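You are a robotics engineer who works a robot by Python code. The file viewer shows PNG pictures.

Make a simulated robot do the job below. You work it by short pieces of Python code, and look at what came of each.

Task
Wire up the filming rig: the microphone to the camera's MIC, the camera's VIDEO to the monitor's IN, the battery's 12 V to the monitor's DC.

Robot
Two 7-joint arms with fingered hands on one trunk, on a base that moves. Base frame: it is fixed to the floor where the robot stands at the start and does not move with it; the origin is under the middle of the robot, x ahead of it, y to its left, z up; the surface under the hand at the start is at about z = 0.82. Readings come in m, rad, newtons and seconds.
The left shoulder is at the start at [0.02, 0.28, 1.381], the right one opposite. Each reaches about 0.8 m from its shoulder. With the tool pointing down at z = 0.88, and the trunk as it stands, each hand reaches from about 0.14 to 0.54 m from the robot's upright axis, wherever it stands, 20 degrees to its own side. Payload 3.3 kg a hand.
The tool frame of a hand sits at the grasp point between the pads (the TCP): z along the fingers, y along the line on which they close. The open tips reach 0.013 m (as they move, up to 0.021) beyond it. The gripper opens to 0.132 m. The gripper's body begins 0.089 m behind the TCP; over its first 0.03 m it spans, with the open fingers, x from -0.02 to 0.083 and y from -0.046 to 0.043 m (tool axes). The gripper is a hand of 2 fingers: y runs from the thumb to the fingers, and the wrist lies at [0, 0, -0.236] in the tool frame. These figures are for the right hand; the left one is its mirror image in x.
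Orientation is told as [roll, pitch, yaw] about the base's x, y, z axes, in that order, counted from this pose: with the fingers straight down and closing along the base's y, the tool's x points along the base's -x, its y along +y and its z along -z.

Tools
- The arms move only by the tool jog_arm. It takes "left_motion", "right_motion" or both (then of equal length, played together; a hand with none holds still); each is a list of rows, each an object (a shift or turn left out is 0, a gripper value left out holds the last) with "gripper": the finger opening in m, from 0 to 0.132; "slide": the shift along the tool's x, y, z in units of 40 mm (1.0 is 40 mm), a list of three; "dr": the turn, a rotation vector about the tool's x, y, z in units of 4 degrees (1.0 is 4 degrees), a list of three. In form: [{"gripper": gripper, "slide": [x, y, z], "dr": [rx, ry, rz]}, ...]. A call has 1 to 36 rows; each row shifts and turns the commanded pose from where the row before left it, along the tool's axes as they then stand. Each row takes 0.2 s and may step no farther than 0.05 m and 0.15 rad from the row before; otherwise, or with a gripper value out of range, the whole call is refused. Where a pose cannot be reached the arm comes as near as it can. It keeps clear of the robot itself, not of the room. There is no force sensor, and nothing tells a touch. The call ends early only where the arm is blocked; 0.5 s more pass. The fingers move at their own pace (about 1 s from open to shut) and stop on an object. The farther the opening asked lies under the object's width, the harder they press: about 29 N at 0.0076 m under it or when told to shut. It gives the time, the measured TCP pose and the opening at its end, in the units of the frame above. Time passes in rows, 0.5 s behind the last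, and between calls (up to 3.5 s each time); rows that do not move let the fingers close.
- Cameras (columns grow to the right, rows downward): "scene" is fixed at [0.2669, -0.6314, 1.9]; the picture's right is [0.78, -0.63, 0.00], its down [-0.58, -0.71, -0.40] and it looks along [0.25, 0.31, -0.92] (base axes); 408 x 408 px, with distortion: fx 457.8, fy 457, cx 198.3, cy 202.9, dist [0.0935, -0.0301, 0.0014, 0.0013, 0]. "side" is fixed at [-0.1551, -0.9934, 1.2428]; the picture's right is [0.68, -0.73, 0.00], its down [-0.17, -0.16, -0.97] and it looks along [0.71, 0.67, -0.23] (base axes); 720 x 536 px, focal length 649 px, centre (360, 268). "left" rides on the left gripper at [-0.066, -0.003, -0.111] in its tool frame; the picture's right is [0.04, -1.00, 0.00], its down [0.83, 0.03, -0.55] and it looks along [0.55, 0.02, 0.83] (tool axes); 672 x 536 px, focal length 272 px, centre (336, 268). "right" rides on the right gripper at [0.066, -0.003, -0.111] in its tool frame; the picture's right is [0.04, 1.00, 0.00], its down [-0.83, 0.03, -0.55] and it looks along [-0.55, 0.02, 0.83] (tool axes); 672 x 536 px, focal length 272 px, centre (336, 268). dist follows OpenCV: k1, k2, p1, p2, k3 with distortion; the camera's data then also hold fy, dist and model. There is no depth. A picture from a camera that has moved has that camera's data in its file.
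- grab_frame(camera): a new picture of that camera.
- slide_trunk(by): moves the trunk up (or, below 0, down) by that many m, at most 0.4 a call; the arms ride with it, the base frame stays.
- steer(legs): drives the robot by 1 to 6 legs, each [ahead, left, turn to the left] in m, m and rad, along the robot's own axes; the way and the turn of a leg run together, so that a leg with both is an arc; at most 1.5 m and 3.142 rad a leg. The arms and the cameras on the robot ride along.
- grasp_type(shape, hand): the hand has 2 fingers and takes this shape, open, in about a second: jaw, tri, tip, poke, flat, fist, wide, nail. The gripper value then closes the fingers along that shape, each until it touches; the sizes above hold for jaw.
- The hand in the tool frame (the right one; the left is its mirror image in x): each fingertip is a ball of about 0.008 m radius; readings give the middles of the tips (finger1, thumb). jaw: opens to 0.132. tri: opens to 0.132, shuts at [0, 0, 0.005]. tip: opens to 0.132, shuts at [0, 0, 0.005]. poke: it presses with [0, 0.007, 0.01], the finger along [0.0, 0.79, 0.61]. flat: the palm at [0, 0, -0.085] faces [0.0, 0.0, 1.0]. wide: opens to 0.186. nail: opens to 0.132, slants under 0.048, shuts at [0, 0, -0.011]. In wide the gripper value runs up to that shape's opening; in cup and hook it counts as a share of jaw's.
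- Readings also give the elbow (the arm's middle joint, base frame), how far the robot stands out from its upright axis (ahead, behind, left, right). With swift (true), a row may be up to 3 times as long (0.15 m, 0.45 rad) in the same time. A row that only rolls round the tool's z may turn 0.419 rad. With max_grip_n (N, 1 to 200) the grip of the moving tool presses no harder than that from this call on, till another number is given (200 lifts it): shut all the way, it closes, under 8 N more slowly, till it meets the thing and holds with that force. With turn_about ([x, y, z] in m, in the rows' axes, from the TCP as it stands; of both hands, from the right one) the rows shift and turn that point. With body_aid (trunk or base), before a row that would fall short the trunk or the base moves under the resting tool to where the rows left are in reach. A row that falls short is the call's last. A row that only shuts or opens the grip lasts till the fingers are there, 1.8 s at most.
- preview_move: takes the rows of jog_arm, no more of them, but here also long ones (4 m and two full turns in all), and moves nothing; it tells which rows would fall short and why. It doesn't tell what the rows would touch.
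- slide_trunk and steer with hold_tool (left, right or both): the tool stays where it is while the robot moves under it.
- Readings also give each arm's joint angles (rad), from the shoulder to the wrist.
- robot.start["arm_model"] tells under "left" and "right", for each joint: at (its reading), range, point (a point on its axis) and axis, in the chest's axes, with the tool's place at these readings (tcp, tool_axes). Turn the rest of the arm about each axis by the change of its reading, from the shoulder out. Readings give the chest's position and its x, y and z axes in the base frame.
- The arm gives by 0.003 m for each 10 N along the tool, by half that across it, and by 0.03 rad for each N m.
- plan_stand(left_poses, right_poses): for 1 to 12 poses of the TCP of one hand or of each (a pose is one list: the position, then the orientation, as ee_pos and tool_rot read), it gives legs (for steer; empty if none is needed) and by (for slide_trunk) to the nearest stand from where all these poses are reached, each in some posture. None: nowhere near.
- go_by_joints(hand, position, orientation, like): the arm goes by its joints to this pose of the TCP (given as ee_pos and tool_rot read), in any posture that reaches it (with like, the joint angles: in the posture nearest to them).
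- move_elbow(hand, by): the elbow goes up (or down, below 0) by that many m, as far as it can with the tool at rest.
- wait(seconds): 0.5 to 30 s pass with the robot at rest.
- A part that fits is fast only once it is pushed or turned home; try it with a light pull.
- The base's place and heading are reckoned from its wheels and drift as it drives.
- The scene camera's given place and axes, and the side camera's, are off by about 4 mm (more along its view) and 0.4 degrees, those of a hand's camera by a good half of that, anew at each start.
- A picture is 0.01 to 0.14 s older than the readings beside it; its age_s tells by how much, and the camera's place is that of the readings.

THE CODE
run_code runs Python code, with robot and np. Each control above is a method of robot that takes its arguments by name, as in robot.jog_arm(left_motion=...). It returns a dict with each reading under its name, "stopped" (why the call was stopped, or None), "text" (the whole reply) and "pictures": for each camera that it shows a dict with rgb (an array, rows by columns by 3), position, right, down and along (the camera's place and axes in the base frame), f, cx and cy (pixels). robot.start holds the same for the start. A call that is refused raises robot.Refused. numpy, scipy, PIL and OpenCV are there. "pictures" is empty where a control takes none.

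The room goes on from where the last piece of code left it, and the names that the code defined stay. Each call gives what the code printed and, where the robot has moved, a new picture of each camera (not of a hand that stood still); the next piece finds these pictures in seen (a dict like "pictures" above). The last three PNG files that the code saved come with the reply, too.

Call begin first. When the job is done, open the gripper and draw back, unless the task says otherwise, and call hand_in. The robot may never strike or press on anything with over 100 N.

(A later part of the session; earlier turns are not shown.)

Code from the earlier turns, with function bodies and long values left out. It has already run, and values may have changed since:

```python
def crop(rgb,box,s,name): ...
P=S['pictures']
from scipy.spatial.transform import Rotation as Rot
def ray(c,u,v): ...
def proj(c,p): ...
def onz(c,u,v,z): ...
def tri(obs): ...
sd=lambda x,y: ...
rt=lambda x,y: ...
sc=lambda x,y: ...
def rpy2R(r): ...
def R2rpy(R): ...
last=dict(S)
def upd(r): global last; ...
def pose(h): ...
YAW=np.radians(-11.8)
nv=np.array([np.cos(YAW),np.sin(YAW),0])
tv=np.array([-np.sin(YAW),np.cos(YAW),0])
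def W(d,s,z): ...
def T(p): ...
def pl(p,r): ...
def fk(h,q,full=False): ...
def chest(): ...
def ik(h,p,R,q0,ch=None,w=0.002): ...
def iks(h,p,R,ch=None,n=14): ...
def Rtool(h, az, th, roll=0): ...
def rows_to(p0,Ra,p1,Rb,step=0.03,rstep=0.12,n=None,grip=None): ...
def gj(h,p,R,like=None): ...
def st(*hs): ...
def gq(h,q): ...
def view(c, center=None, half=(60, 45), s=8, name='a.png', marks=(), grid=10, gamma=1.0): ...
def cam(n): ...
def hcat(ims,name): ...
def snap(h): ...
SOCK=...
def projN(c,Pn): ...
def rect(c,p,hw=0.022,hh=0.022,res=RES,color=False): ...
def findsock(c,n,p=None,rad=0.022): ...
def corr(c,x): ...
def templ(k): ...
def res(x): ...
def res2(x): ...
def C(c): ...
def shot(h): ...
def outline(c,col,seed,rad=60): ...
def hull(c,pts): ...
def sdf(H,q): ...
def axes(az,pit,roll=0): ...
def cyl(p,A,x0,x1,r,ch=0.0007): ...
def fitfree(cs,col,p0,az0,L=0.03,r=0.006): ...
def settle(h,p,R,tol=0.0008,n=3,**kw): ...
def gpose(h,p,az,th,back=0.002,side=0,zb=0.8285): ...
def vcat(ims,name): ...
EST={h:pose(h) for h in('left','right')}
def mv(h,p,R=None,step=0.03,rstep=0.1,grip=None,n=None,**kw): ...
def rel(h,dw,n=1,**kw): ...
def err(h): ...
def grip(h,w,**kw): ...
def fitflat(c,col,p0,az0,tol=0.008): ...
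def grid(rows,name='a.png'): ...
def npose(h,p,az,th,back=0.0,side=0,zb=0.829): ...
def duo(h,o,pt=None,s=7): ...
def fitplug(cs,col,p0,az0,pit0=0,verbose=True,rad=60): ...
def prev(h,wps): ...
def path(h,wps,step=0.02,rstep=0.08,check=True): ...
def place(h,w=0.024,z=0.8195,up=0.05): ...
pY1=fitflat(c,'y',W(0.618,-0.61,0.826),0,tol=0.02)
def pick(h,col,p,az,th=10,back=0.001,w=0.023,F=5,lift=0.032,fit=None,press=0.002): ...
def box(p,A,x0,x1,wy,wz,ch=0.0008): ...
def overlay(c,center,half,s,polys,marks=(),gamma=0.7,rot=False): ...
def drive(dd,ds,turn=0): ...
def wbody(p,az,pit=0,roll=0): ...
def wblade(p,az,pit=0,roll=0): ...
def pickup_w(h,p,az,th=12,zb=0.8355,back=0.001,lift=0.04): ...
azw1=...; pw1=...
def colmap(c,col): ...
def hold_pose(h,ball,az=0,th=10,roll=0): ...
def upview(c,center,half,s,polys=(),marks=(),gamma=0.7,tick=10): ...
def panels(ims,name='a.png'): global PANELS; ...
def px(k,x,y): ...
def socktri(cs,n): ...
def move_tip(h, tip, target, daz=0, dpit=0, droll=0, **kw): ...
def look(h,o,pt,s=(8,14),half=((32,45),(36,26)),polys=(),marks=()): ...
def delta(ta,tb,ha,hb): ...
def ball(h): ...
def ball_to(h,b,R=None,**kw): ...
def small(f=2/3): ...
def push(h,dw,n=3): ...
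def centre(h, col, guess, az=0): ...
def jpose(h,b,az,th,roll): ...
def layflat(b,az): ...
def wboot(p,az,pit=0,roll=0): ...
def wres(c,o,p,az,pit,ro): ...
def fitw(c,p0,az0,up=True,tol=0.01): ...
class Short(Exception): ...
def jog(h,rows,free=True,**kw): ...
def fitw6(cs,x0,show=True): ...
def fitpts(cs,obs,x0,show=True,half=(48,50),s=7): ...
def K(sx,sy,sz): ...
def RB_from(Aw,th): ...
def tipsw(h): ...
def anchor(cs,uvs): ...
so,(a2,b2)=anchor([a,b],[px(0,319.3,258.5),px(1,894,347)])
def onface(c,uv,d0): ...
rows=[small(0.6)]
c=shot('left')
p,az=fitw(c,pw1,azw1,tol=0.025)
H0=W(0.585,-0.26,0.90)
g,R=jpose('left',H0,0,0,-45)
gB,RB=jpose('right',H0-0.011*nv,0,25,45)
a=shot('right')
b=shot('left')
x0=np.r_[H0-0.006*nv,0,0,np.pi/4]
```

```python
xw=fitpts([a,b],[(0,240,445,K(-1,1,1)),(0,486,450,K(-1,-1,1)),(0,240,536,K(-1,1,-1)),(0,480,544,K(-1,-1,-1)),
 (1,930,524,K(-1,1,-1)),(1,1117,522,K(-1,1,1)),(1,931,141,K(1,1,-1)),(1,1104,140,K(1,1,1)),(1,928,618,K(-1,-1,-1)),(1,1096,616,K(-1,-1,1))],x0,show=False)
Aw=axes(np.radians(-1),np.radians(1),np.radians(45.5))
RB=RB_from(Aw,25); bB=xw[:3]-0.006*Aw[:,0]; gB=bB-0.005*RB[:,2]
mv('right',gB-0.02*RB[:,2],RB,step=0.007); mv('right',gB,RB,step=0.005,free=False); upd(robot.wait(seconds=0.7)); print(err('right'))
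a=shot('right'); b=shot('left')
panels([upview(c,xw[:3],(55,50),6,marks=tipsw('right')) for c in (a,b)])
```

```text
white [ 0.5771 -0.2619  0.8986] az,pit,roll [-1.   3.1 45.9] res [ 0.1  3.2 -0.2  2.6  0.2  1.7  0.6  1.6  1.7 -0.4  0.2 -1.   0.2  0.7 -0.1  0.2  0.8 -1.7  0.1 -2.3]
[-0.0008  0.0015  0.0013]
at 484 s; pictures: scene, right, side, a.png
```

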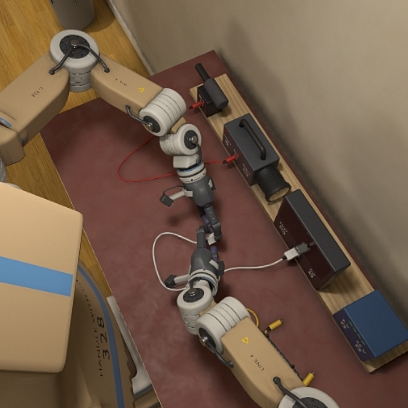

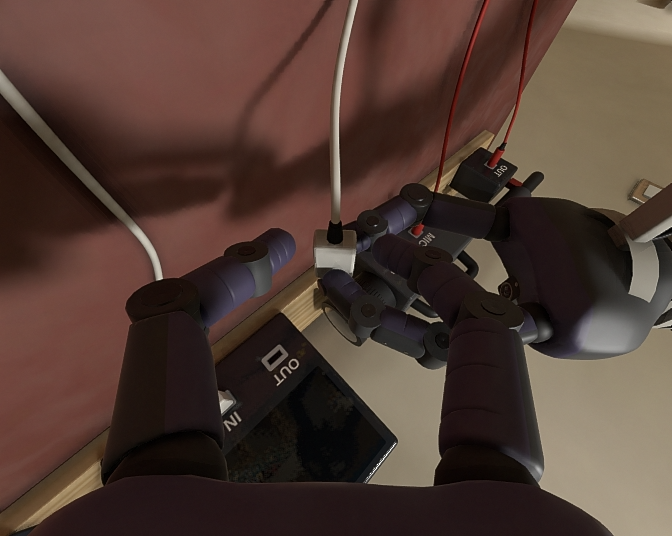

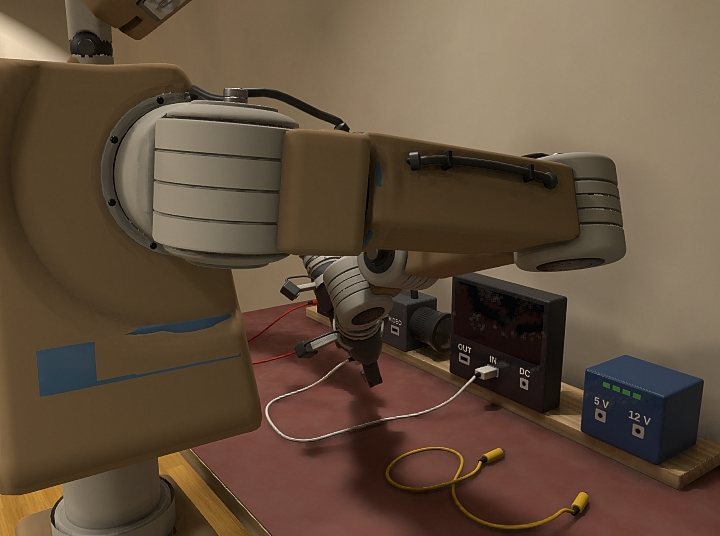

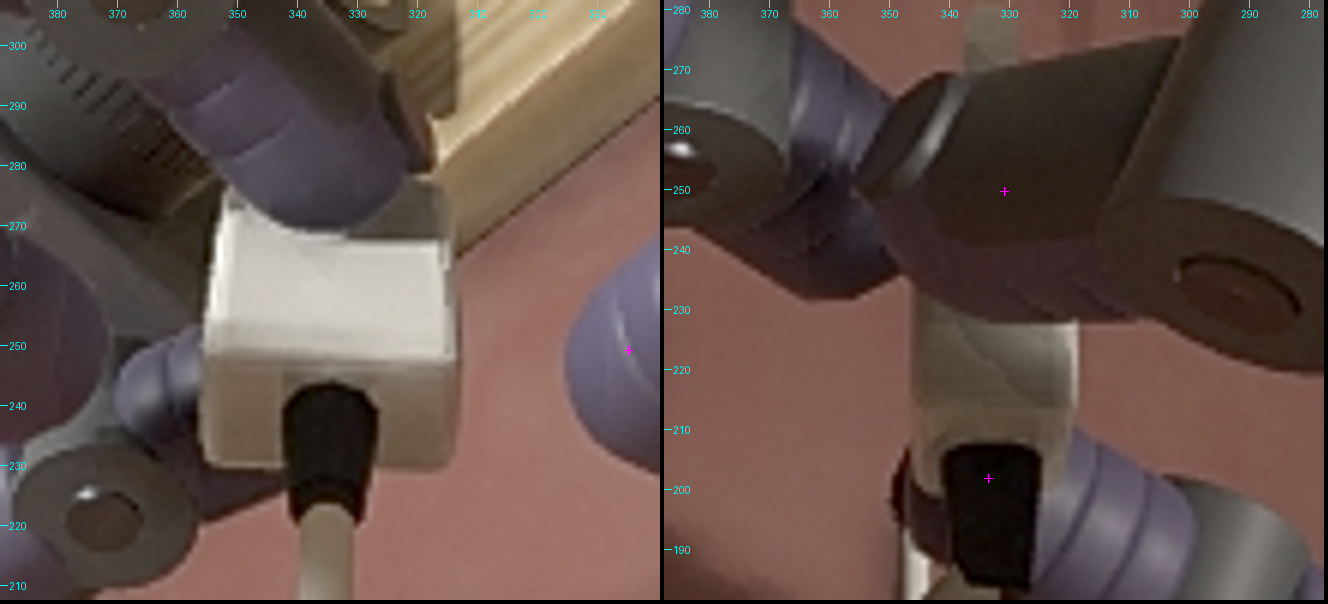

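```python
rel('right',0.0015*Aw[:,0],free=False)
grip('right',0.0,max_grip_n=14); print(err('right'),err('left'))
assert last['right_gripper_width']>0.010
grip('left',0.026); print(last['right_gripper_width'])
pA,RA_=EST['left']
rel('left',0.018*Aw[:,0]-0.006*RA_[:,2],n=4); rel('left',0.005*Aw[:,0]-0.06*RA_[:,2],n=5); print(last['right_gripper_width'])
mv('left',W(0.60,-0.14,0.96),Rtool('left',-45,30),grip=0.045)
g,R=jpose('right',W(0.60,-0.33,0.90),0,25,0)
mv('right',g,R,step=0.015,rstep=0.07); print(last['right_gripper_width'])
for bs in (-0.13,-0.15):
    ch=(W(0.197,bs,1.2),Rot.from_euler('z',YAW+0.02).as_matrix()); g,R=jpose('right',SOCK['video']-0.012*nv,0,25,0)
    print(bs,ik('right',g,R,np.array(last['right_joint angles']),ch))
```

```text
width 0.0165 [-0.0005  0.0161  0.0044  0.0005 -0.0147  0.0041]
[-0.0002  0.0021  0.0016] [-0.0004  0.0017  0.0002]
width 0.0259 [ 0.      0.0205  0.0045 -0.0008 -0.0209  0.0049]
0.0165
0.0165
0.0165
-0.13 (array([ 1.5715, -0.2142, -1.8117,  0.8999, -1.2008, -0.245 ,  1.1398]), np.float64(4.7980373628363814e-05), np.float64(0.18725511455757857), array([ 0.4206, -0.4078,  1.1955]))
-0.15 (array([ 1.4738, -0.2884, -1.5758,  0.6976, -1.2608, -0.4356,  0.9388]), np.float64(6.593983865756887e-05), np.float64(0.11304939424186178), array([ 0.4118, -0.4049,  1.1756]))
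at 496 s; pictures: scene, right, left, side
```

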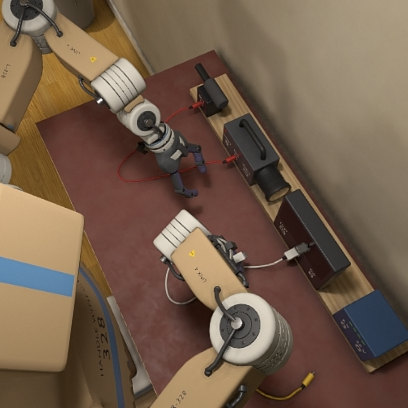

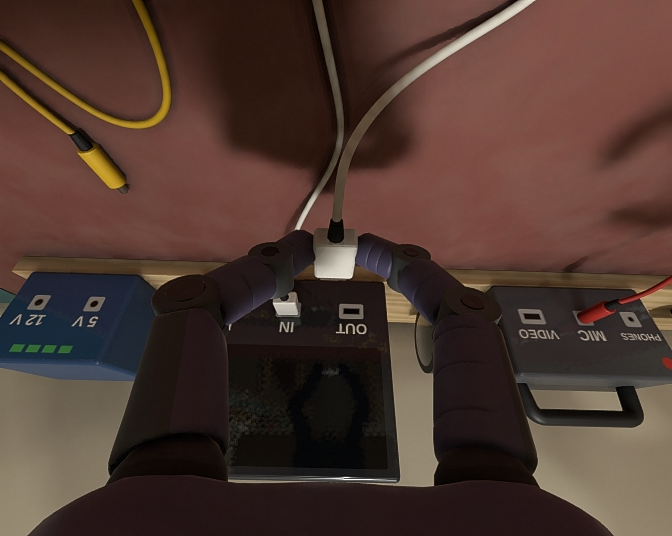

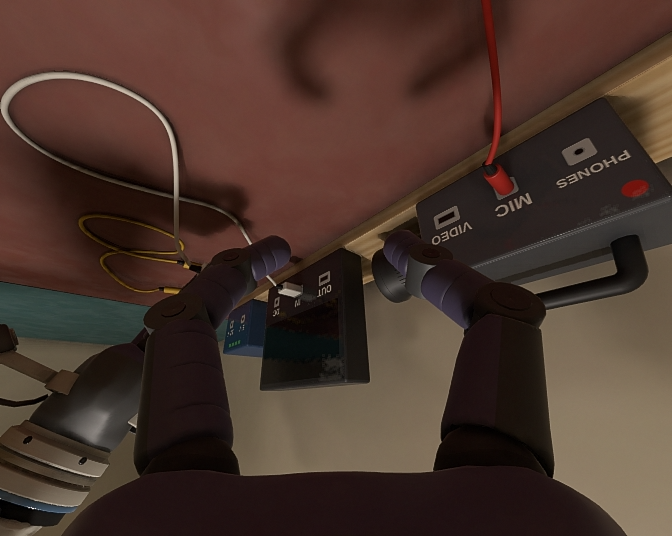

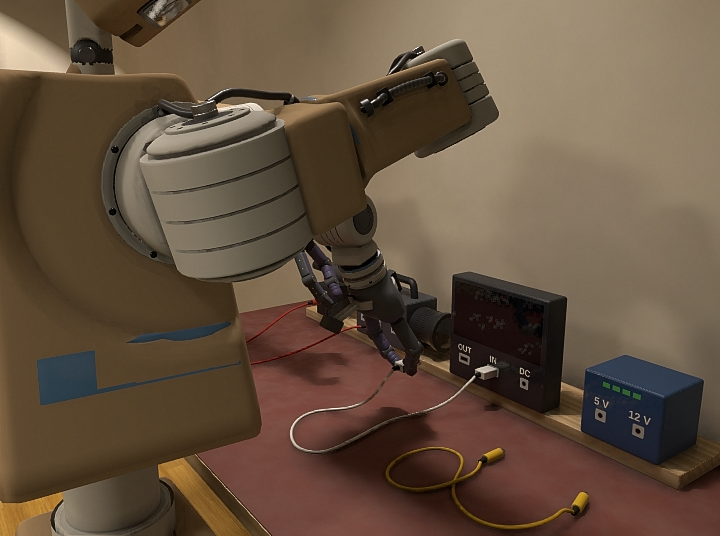

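```python
drive(0.005,0.198)
g,R=jpose('right',W(0.655,-0.139,0.880),0,25,0); mv('right',g,R,step=0.012)
c=shot('right'); f=findsock(c,'video'); print(f[1],T(f[2])); sV=f[2].copy()
g,R=jpose('right',sV-0.043*nv,0,25,0); mv('right',g,R,step=0.007)
wl=[(W(0.65,0.02,0.945),Rtool('left',-60,38)),(W(0.668,-0.015,0.925),Rtool('left',-63,38))]
path('left',wl,step=0.02,rstep=0.1,check=False); upd(robot.wait(seconds=1)); st()
a,b=look('right','left',sV-0.012*nv,s=(8,12),half=((40,45),(42,30)))
```

```text
base [ 0.1984 -0.1429  0.    ] 1.77 None
0.95358574 [ 0.7345 -0.1378  0.8751]
[0.6495 0.0178 0.9455] 0.045
[ 0.6682 -0.0161  0.9241] 0.045
left T [ 0.6681 -0.0157  0.9242] rpy [0.004 0.665 1.84 ] w 0.045 q [ 1.676  0.668 -1.815  1.763 -0.703  0.044 -0.016] el [0.4559 0.3046 1.2104]
right T [ 0.6905 -0.1376  0.8793] rpy [-0.001 -0.435 -0.21 ] w 0.0165 q [ 1.772 -0.251 -2.04   1.216 -1.122 -0.105  1.532] el [ 0.5026 -0.3171  1.2308]
w 0.0165 err [ 0.0007  0.0001 -0.0002]
at 504 s; pictures: scene, right, left, side, a.png
```

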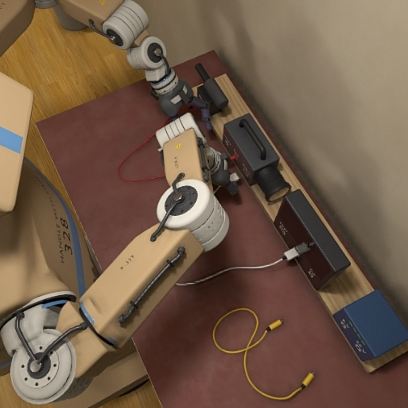

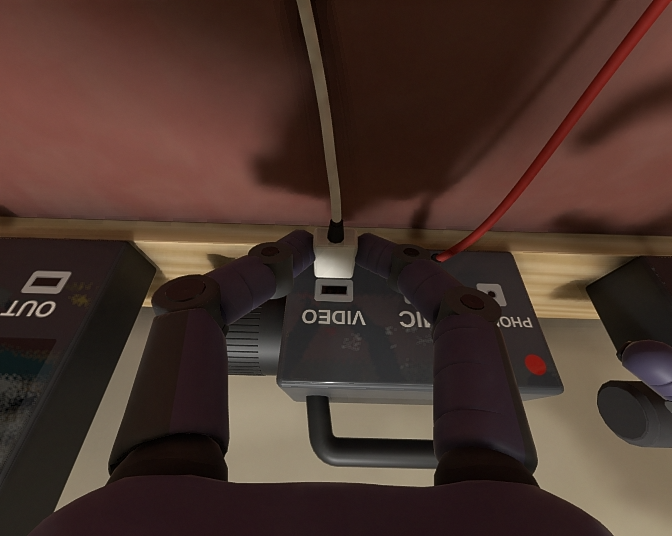

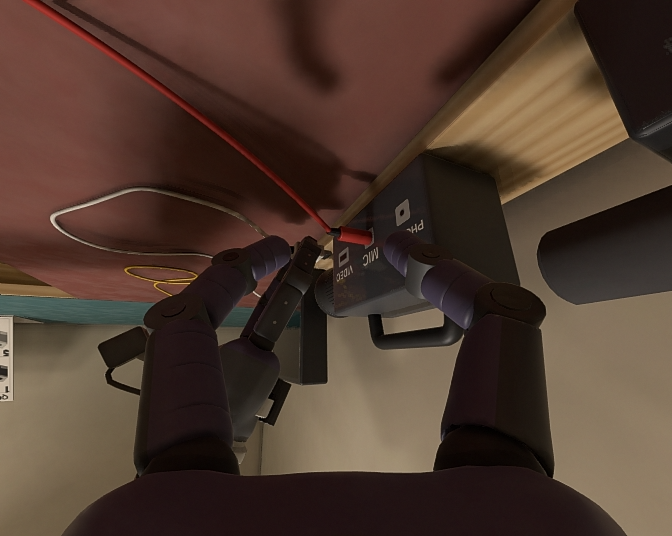

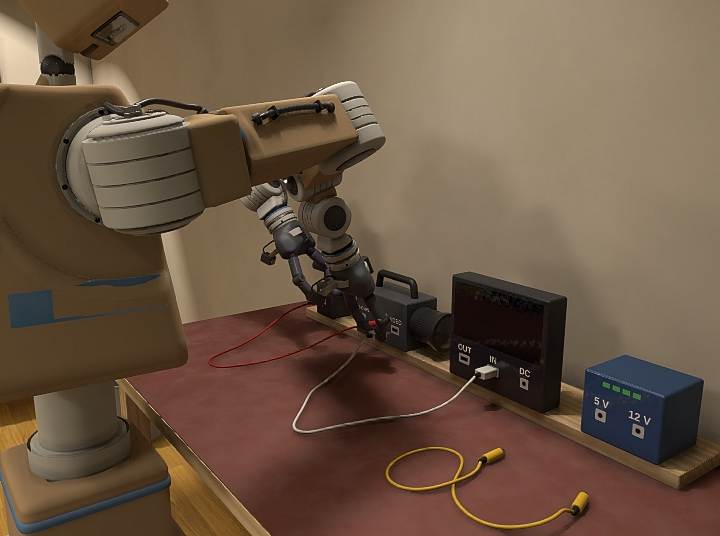

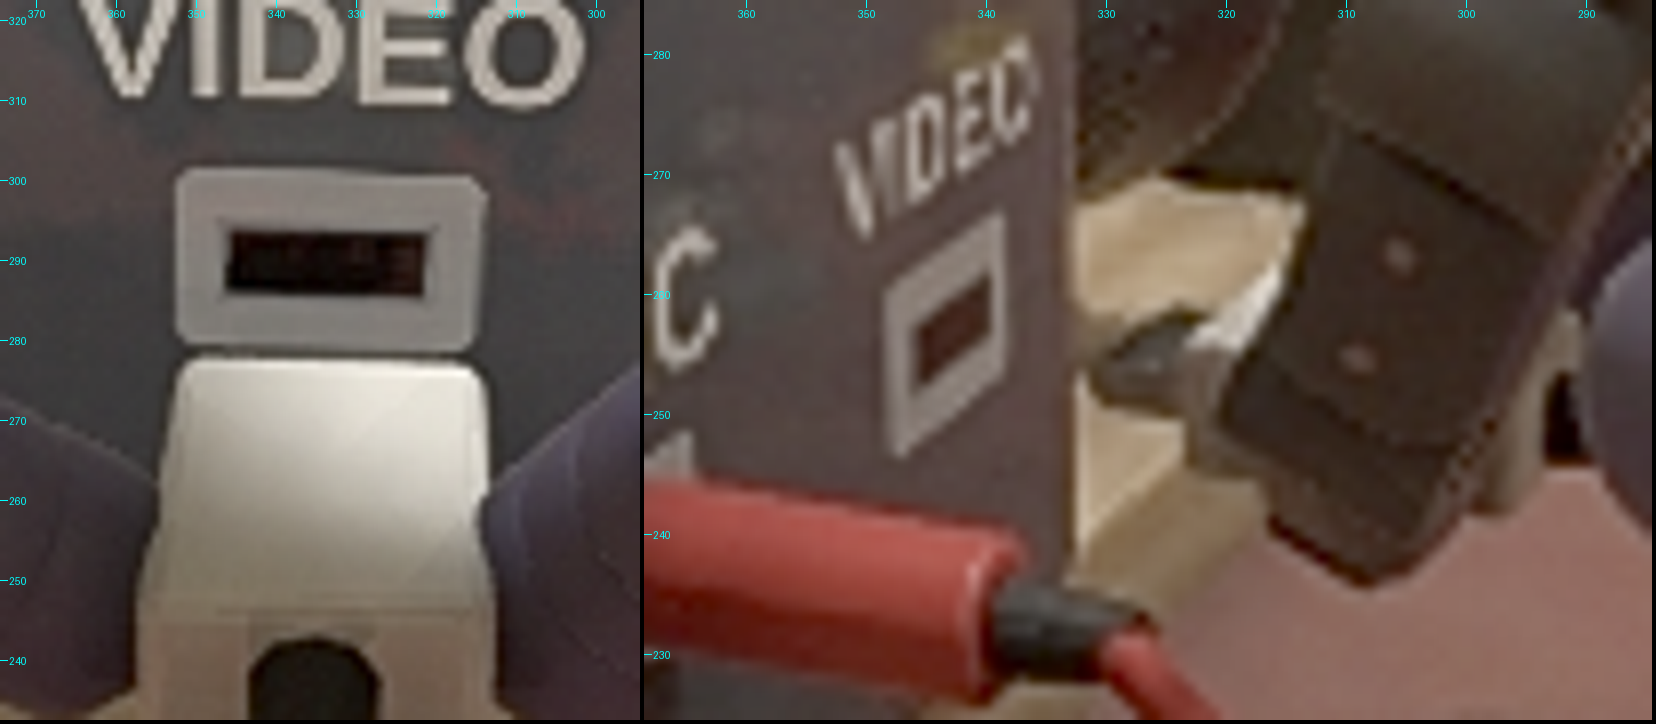

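```python
so,(a2,b2)=anchor([a,b],[px(0,325.5,264),px(1,952.5,329)])
e=[T(onface(a2,px(0,*q),so@nv)) for q in [(175,167),(488,176),(175,347),(475,352)]]; print(np.array(e))
xw=fitpts([a2,b2],[(0,178,358,K(1,1,1)),(0,486,364,K(1,-1,1)),(0,135,612,K(-1,1,1)),(0,497,614,K(-1,-1,1)),
  (1,1183,349,K(1,1,1)),(1,1186,465,K(1,1,-1)),(1,1512,516,K(-1,1,-1)),(1,1093,376,[0.0235,0.007,0])],np.r_[so-0.037*nv,0,0,0],half=(34,30),s=11)
tip=xw[:3]+0.0235*axes(*xw[3:])[:,0]; print('delta',T(so-tip))
p0,Rr=EST['right']; print(robot.preview_move(right_motion=rows_to(p0,Rr,p0+0.042*nv+0.003*tv,Rr,step=0.004))['text'])
```

```text
hole [ 0.7338 -0.1382  0.8749] [array([-0.1,  0.5]), array([-0.1, -0.3])]
[[ 0.7338 -0.1268  0.8826]
 [ 0.7338 -0.1501  0.8827]
 [ 0.7338 -0.1266  0.8672]
 [ 0.7338 -0.15    0.8677]]
white [ 0.6949 -0.1394  0.8749] az,pit,roll [-0.3 -0.2 -1.7] res [-0.2  0.2 -0.1  0.4  0.5  0.4 -0.5 -0.2  0.1  0.7  0.  -1.2 -0.9 -1.4  0.2 -0.4]
delta [0.0155 0.0013 0.0001]
every row is in reach
right fingertips at the last pose, as now bent (base frame): [[0.695, -0.265, 0.875], [0.688, -0.296, 0.876]]
at 504 s; pictures: scene, side, a.png
```

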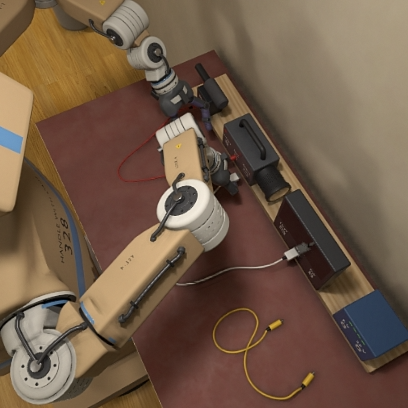

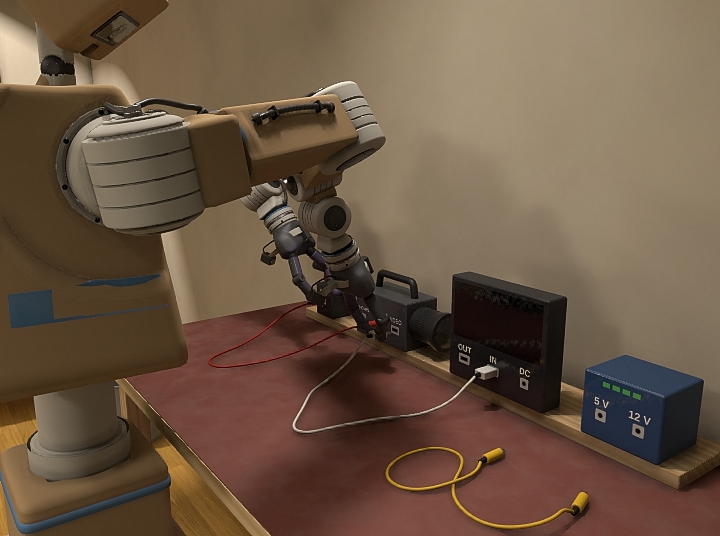

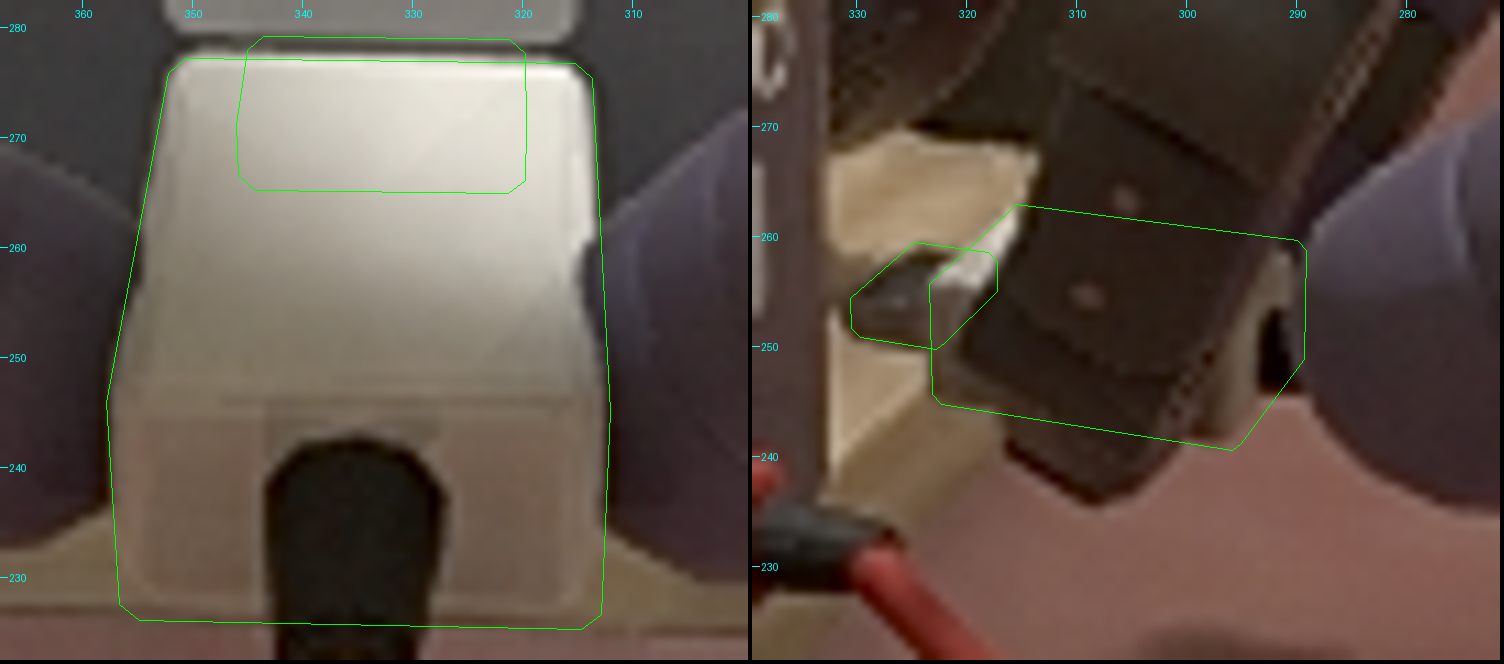

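```python
rel('right',(so-tip)-0.003*nv,n=4,free=False); grip('right',0.0,max_grip_n=22); upd(robot.wait(seconds=1.5))
a,b=look('right','left',so-0.004*nv,s=(9,16),half=((36,36),(27,20)))
```

```text
width 0.0163 [ 0.0003  0.0149  0.0046  0.0005 -0.0147  0.0041]
w 0.0162 err [0.0007 0.0012 0.0004]
at 507 s; pictures: scene, right, side, a.png
```

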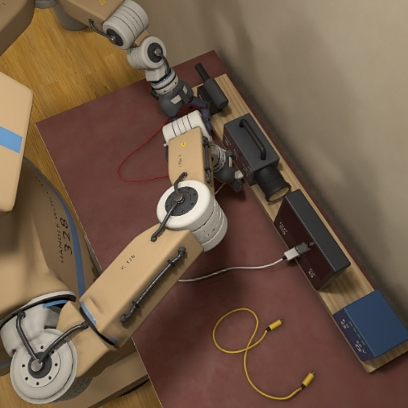

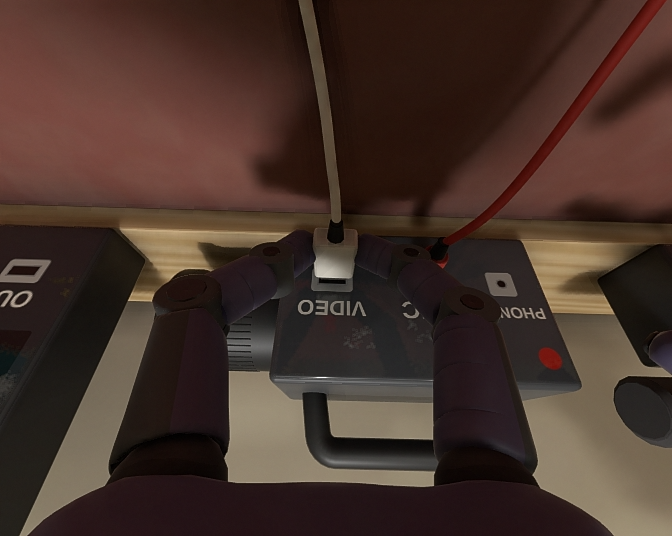

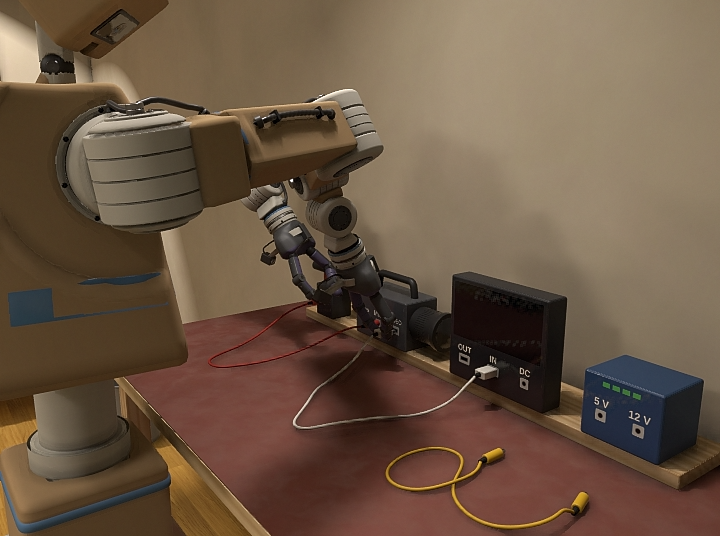

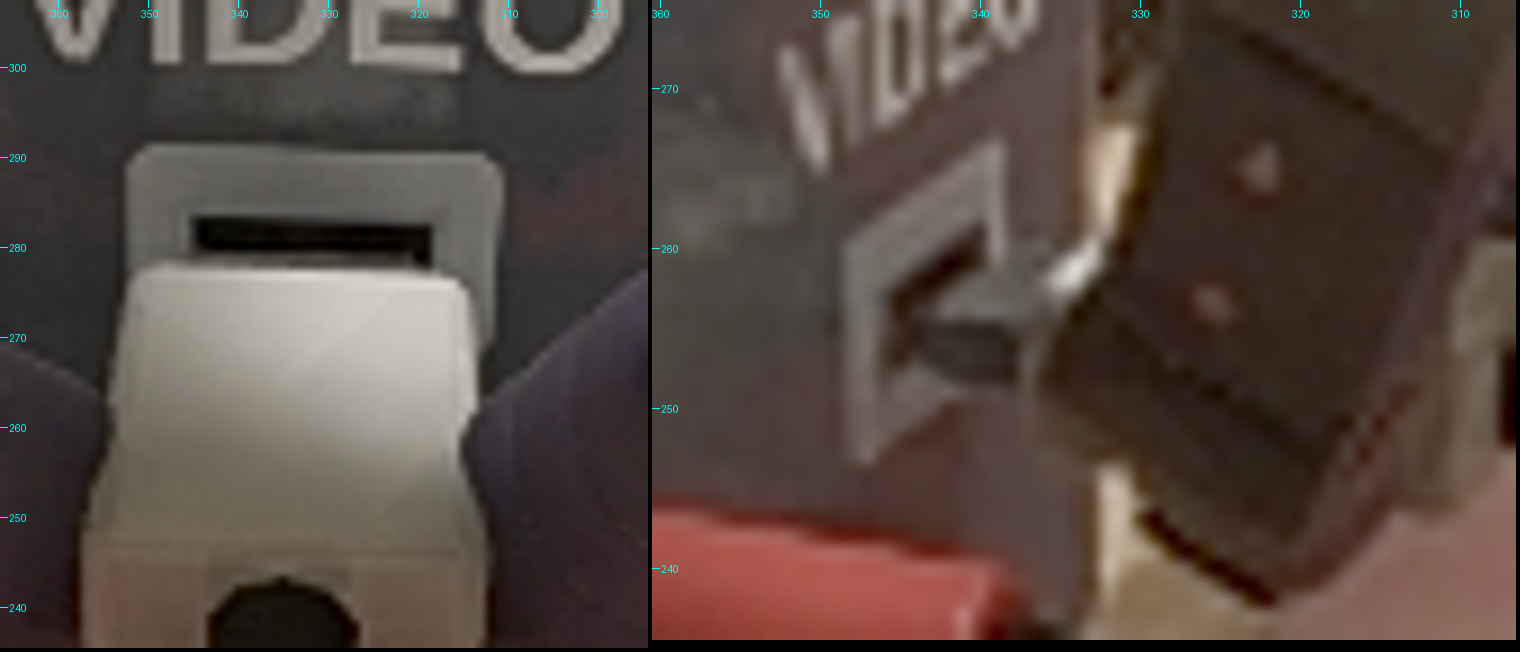

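```python
push('right',-0.0009*tv+0.001*nv,n=1); upd(robot.wait(seconds=1))
rows=[]
for dd in (0.004,0.004,0.004):
    push('right',dd*nv)
    a,b=look('right','left',so-0.006*nv,s=(9,16),half=((36,36),(27,20))); rows.append(small(0.55))
grid(rows)
```

```text
ball [ 0.6988 -0.1362  0.8905] err [0.0002 0.0011 0.0007] rot [-0.0006  0.0002 -0.0036] None
ball [ 0.7019 -0.1358  0.8887] err [-0.0007  0.0014 -0.0012] rot [-0.0006  0.0022 -0.0016] None
w 0.0163 err [-0.0007  0.0014 -0.0012]
ball [ 0.7044 -0.136   0.889 ] err [-0.0022  0.0013 -0.0009] rot [-0.0015  0.0052  0.003 ] None
w 0.0165 err [-0.0022  0.0013 -0.0009]
ball [ 0.7056 -0.1355  0.8899] err [-0.005   0.0018  0.    ] rot [-0.0024  0.0072 -0.0004] None
w 0.0165 err [-0.005   0.0018  0.    ]
at 512 s; pictures: scene, right, side, a.png
```

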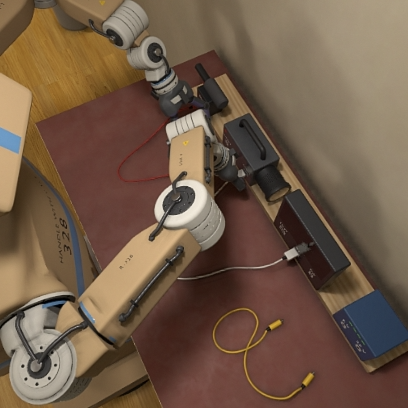

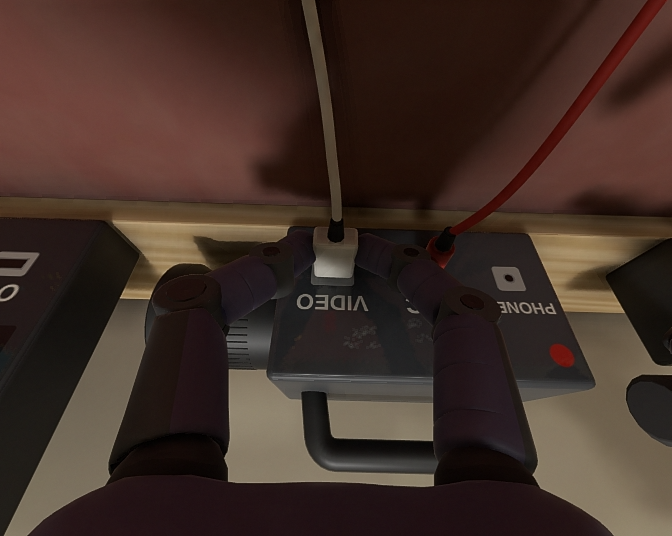

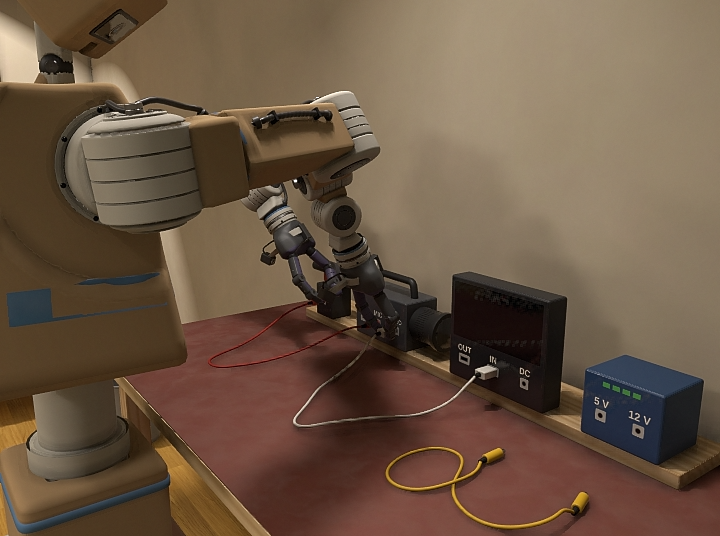

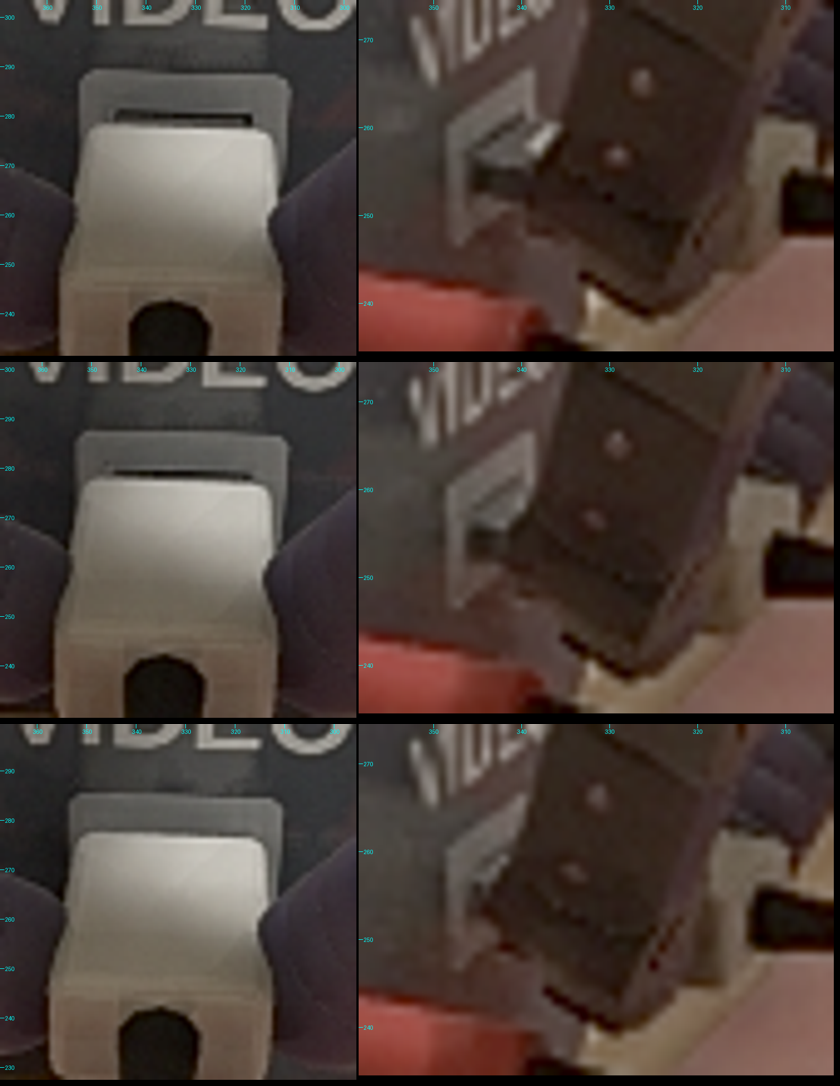

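```python
push('right',-0.0015*tv,n=1)
rows=[]
for dd in (0.004,0.0025):
    push('right',dd*nv)
    a,b=look('right','left',so-0.006*nv,s=(9,16),half=((36,36),(27,20))); rows.append(small(0.6))
grid(rows)
```

```text
ball [ 0.7059 -0.1358  0.8899] err [-0.0047  0.0029  0.    ] rot [-0.0024  0.0072  0.0016] None
ball [ 0.7117 -0.137   0.889 ] err [-0.003   0.0018 -0.0009] rot [-0.0006  0.0072  0.0034] None
w 0.0166 err [-0.003   0.0018 -0.0009]
ball [ 0.7122 -0.1366  0.8887] err [-0.005   0.0022 -0.0012] rot [-0.0006  0.0132  0.0044] None
w 0.0167 err [-0.005   0.0022 -0.0012]
at 514 s; pictures: scene, right, side, a.png
```

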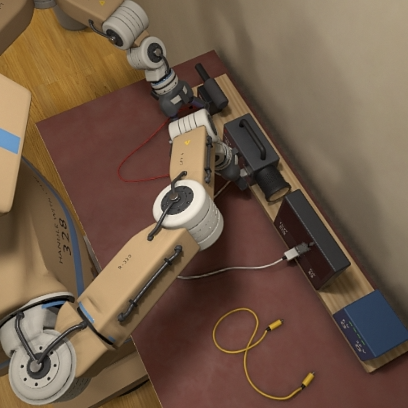

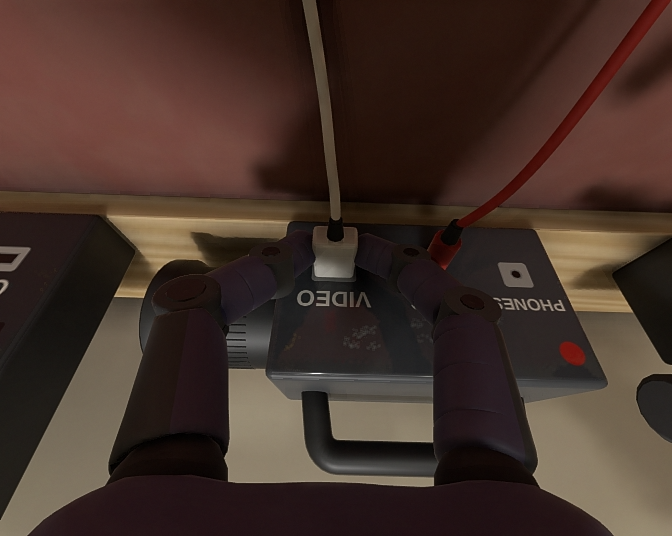

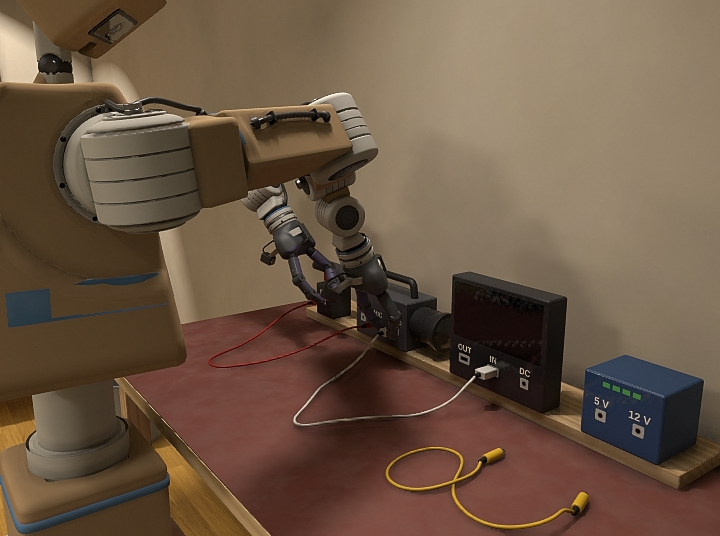

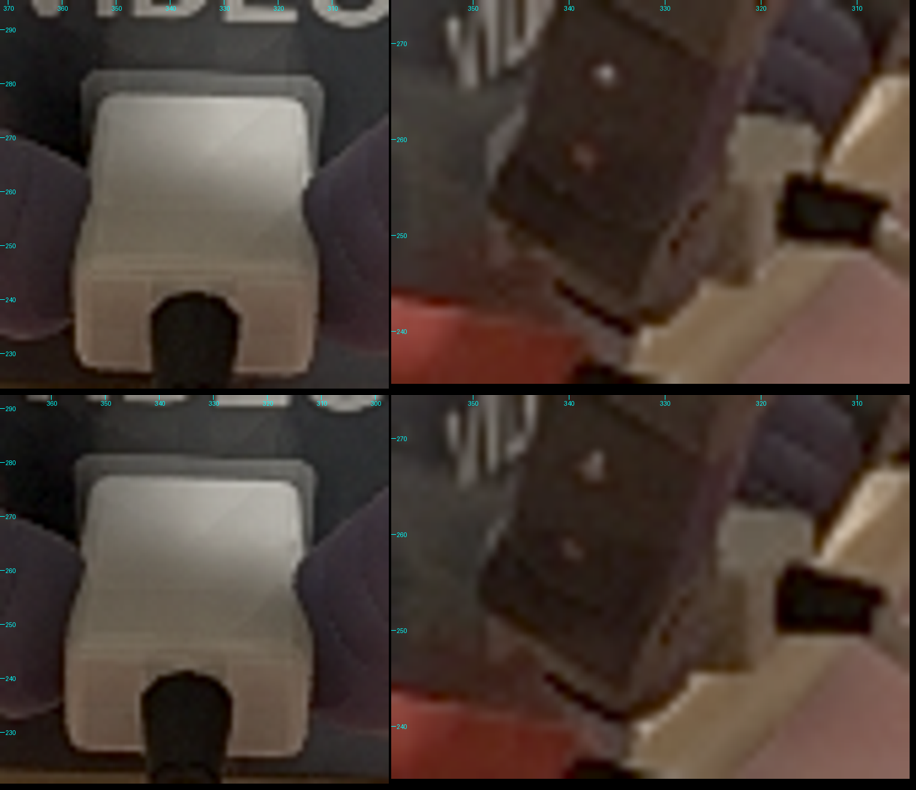

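```python
push('right',0.002*nv+0.0007*tv)
a,b=look('right','left',so-0.006*nv,s=(9,16),half=((36,36),(27,20))); rows=[small(0.6)]
push('right',-0.006*nv+0.001*tv)
grip('right',0.028,max_grip_n=5)
pB,RB=EST['right']; rel('right',-0.035*RB[:,2],n=5)
a,b=look('right','left',so-0.01*nv,s=(9,16),half=((36,36),(27,20))); rows.append(small(0.9)); grid(rows)
```

```text
ball [ 0.7124 -0.1364  0.8884] err [-0.0068  0.0016 -0.0015] rot [-0.0024  0.0132  0.0036] None
w 0.0172 err [-0.0068  0.0016 -0.0015]
ball [ 0.7117 -0.1364  0.8885] err [-0.0015  0.0007 -0.0014] rot [-0.0015  0.0082  0.002 ] None
width 0.0289 [-0.0004  0.0216  0.0049  0.0001 -0.0212  0.0033]
w 0.0274 err [ 0.0004 -0.     -0.0005]
at 518 s; pictures: scene, right, side, a.png
```

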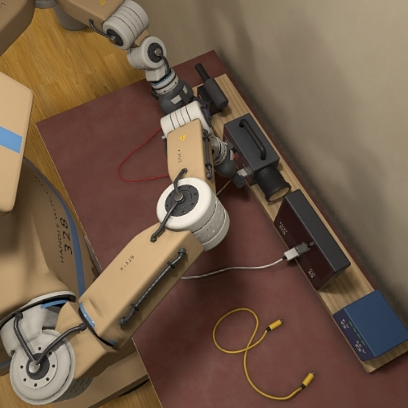

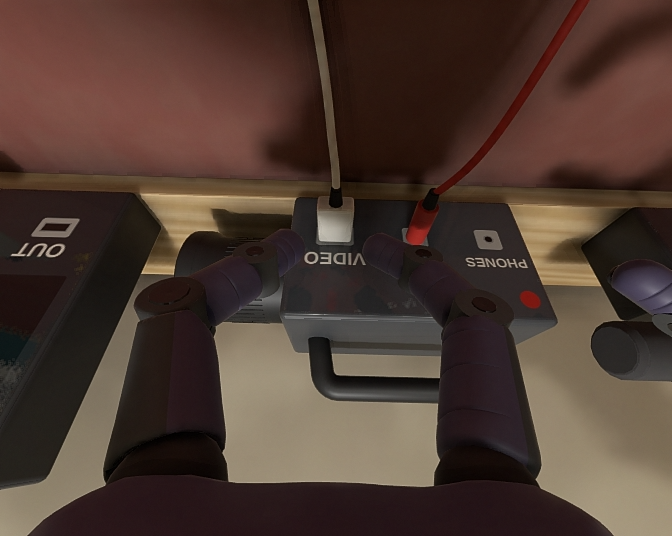

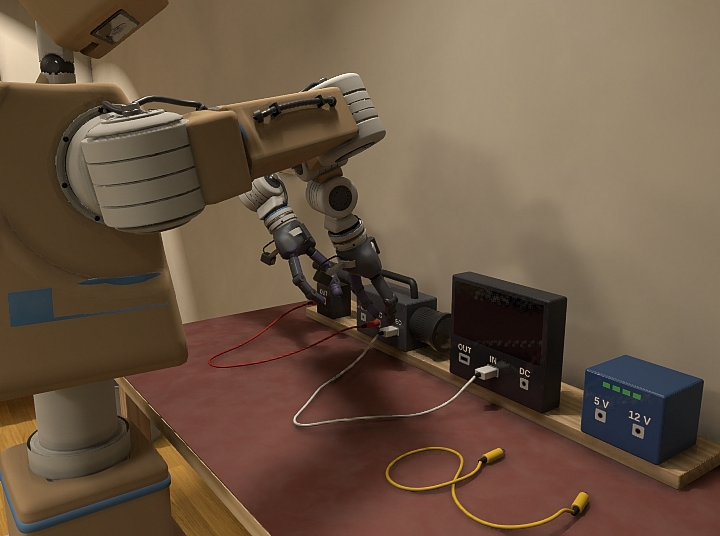

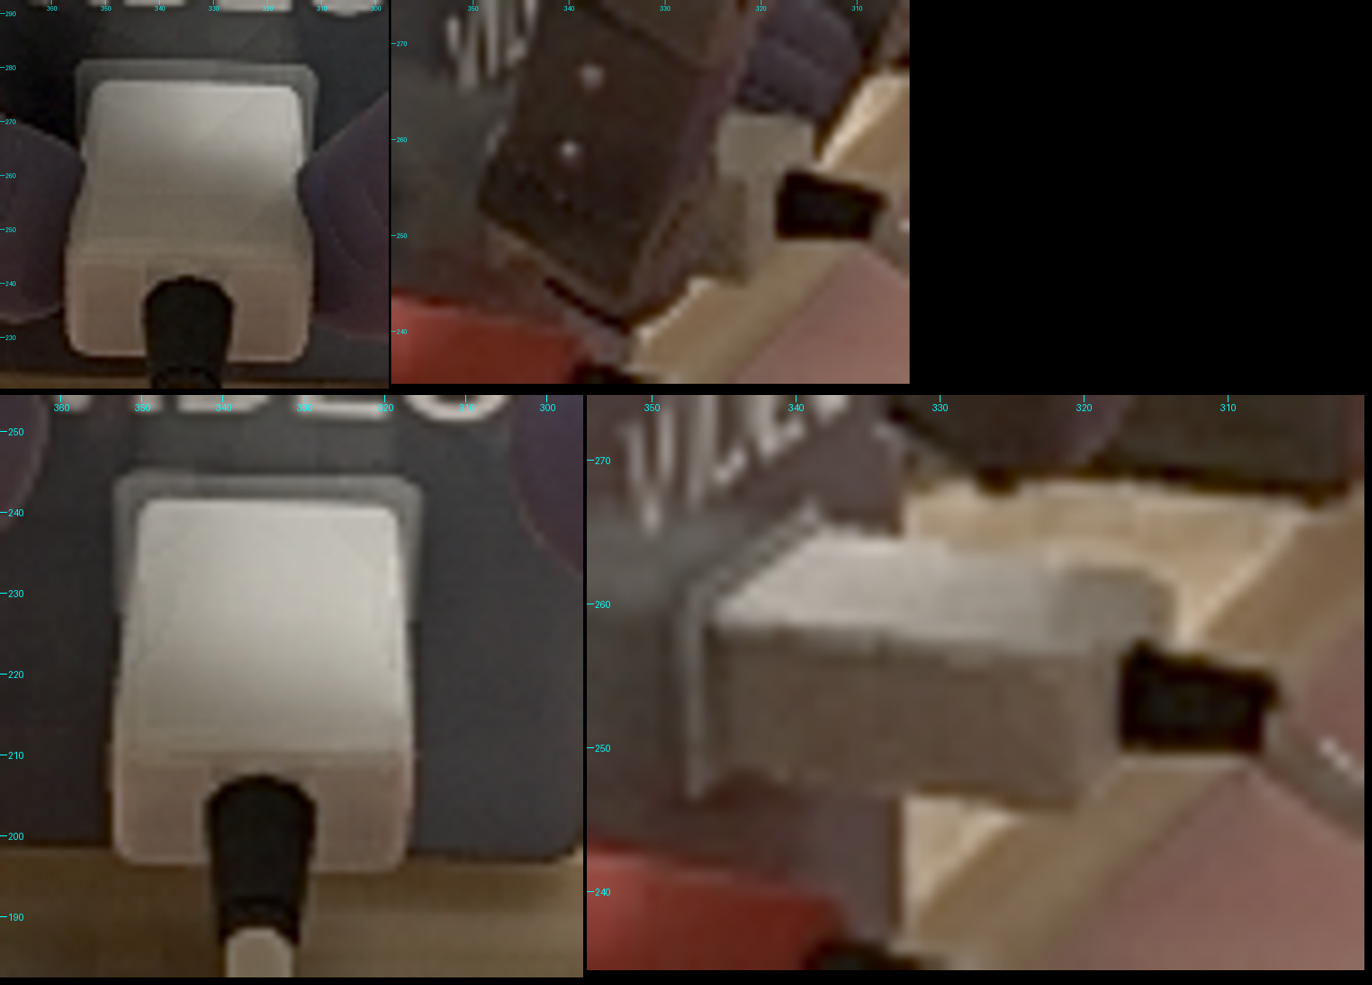

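```python
SOCK['video']=so.copy()
mv('right',W(0.65,-0.15,0.95)); mv('right',W(0.60,-0.36,0.95),Rtool('right',0,12))
mv('left',W(0.62,0.02,0.96),Rtool('left',-55,35))
drive(-0.006,-0.225)
r=upd(robot.grasp_type(shape='nail',hand='right')); grip('right',0.023)
print('monitor top',T(tri([(P['side'],453,276),(P['scene'],286,196)])[0]))
g,R=npose('right',pY1[0],pY1[1],12); mv('right',g+[0,0,0.045],R); c=shot('right'); p,az=fitflat(c,'y',pY1[0],pY1[1],tol=0.025)
f=findsock(c,'v12'); print(f[1],T(f[2])); st()
```

```text
base [ 0.1926 -0.3638  0.    ] 2.06 None
width 0.0222 [-0.0002  0.018  -0.0123  0.0005 -0.0197 -0.0104]
monitor top [ 0.7417 -0.282   0.9995]
flat [ 0.6307 -0.6125  0.826 ] az 21.4 med 0.34
0.8998412 [ 0.7349 -0.6053  0.8797]
left T [ 0.6156 -0.196   0.9607] rpy [-0.003  0.61   1.979] w 0.045 q [ 1.799  0.826 -1.792  2.08  -0.853 -0.079  0.257] el [0.4178 0.1224 1.2374]
right T [ 0.6181 -0.615   0.8635] rpy [ 0.    -0.215  0.126] w 0.0223 q [ 1.857  0.688 -2.124  1.93  -1.007 -0.113  0.897] el [ 0.4708 -0.7978  1.2483]
at 530 s; pictures: scene, right, left, side
```

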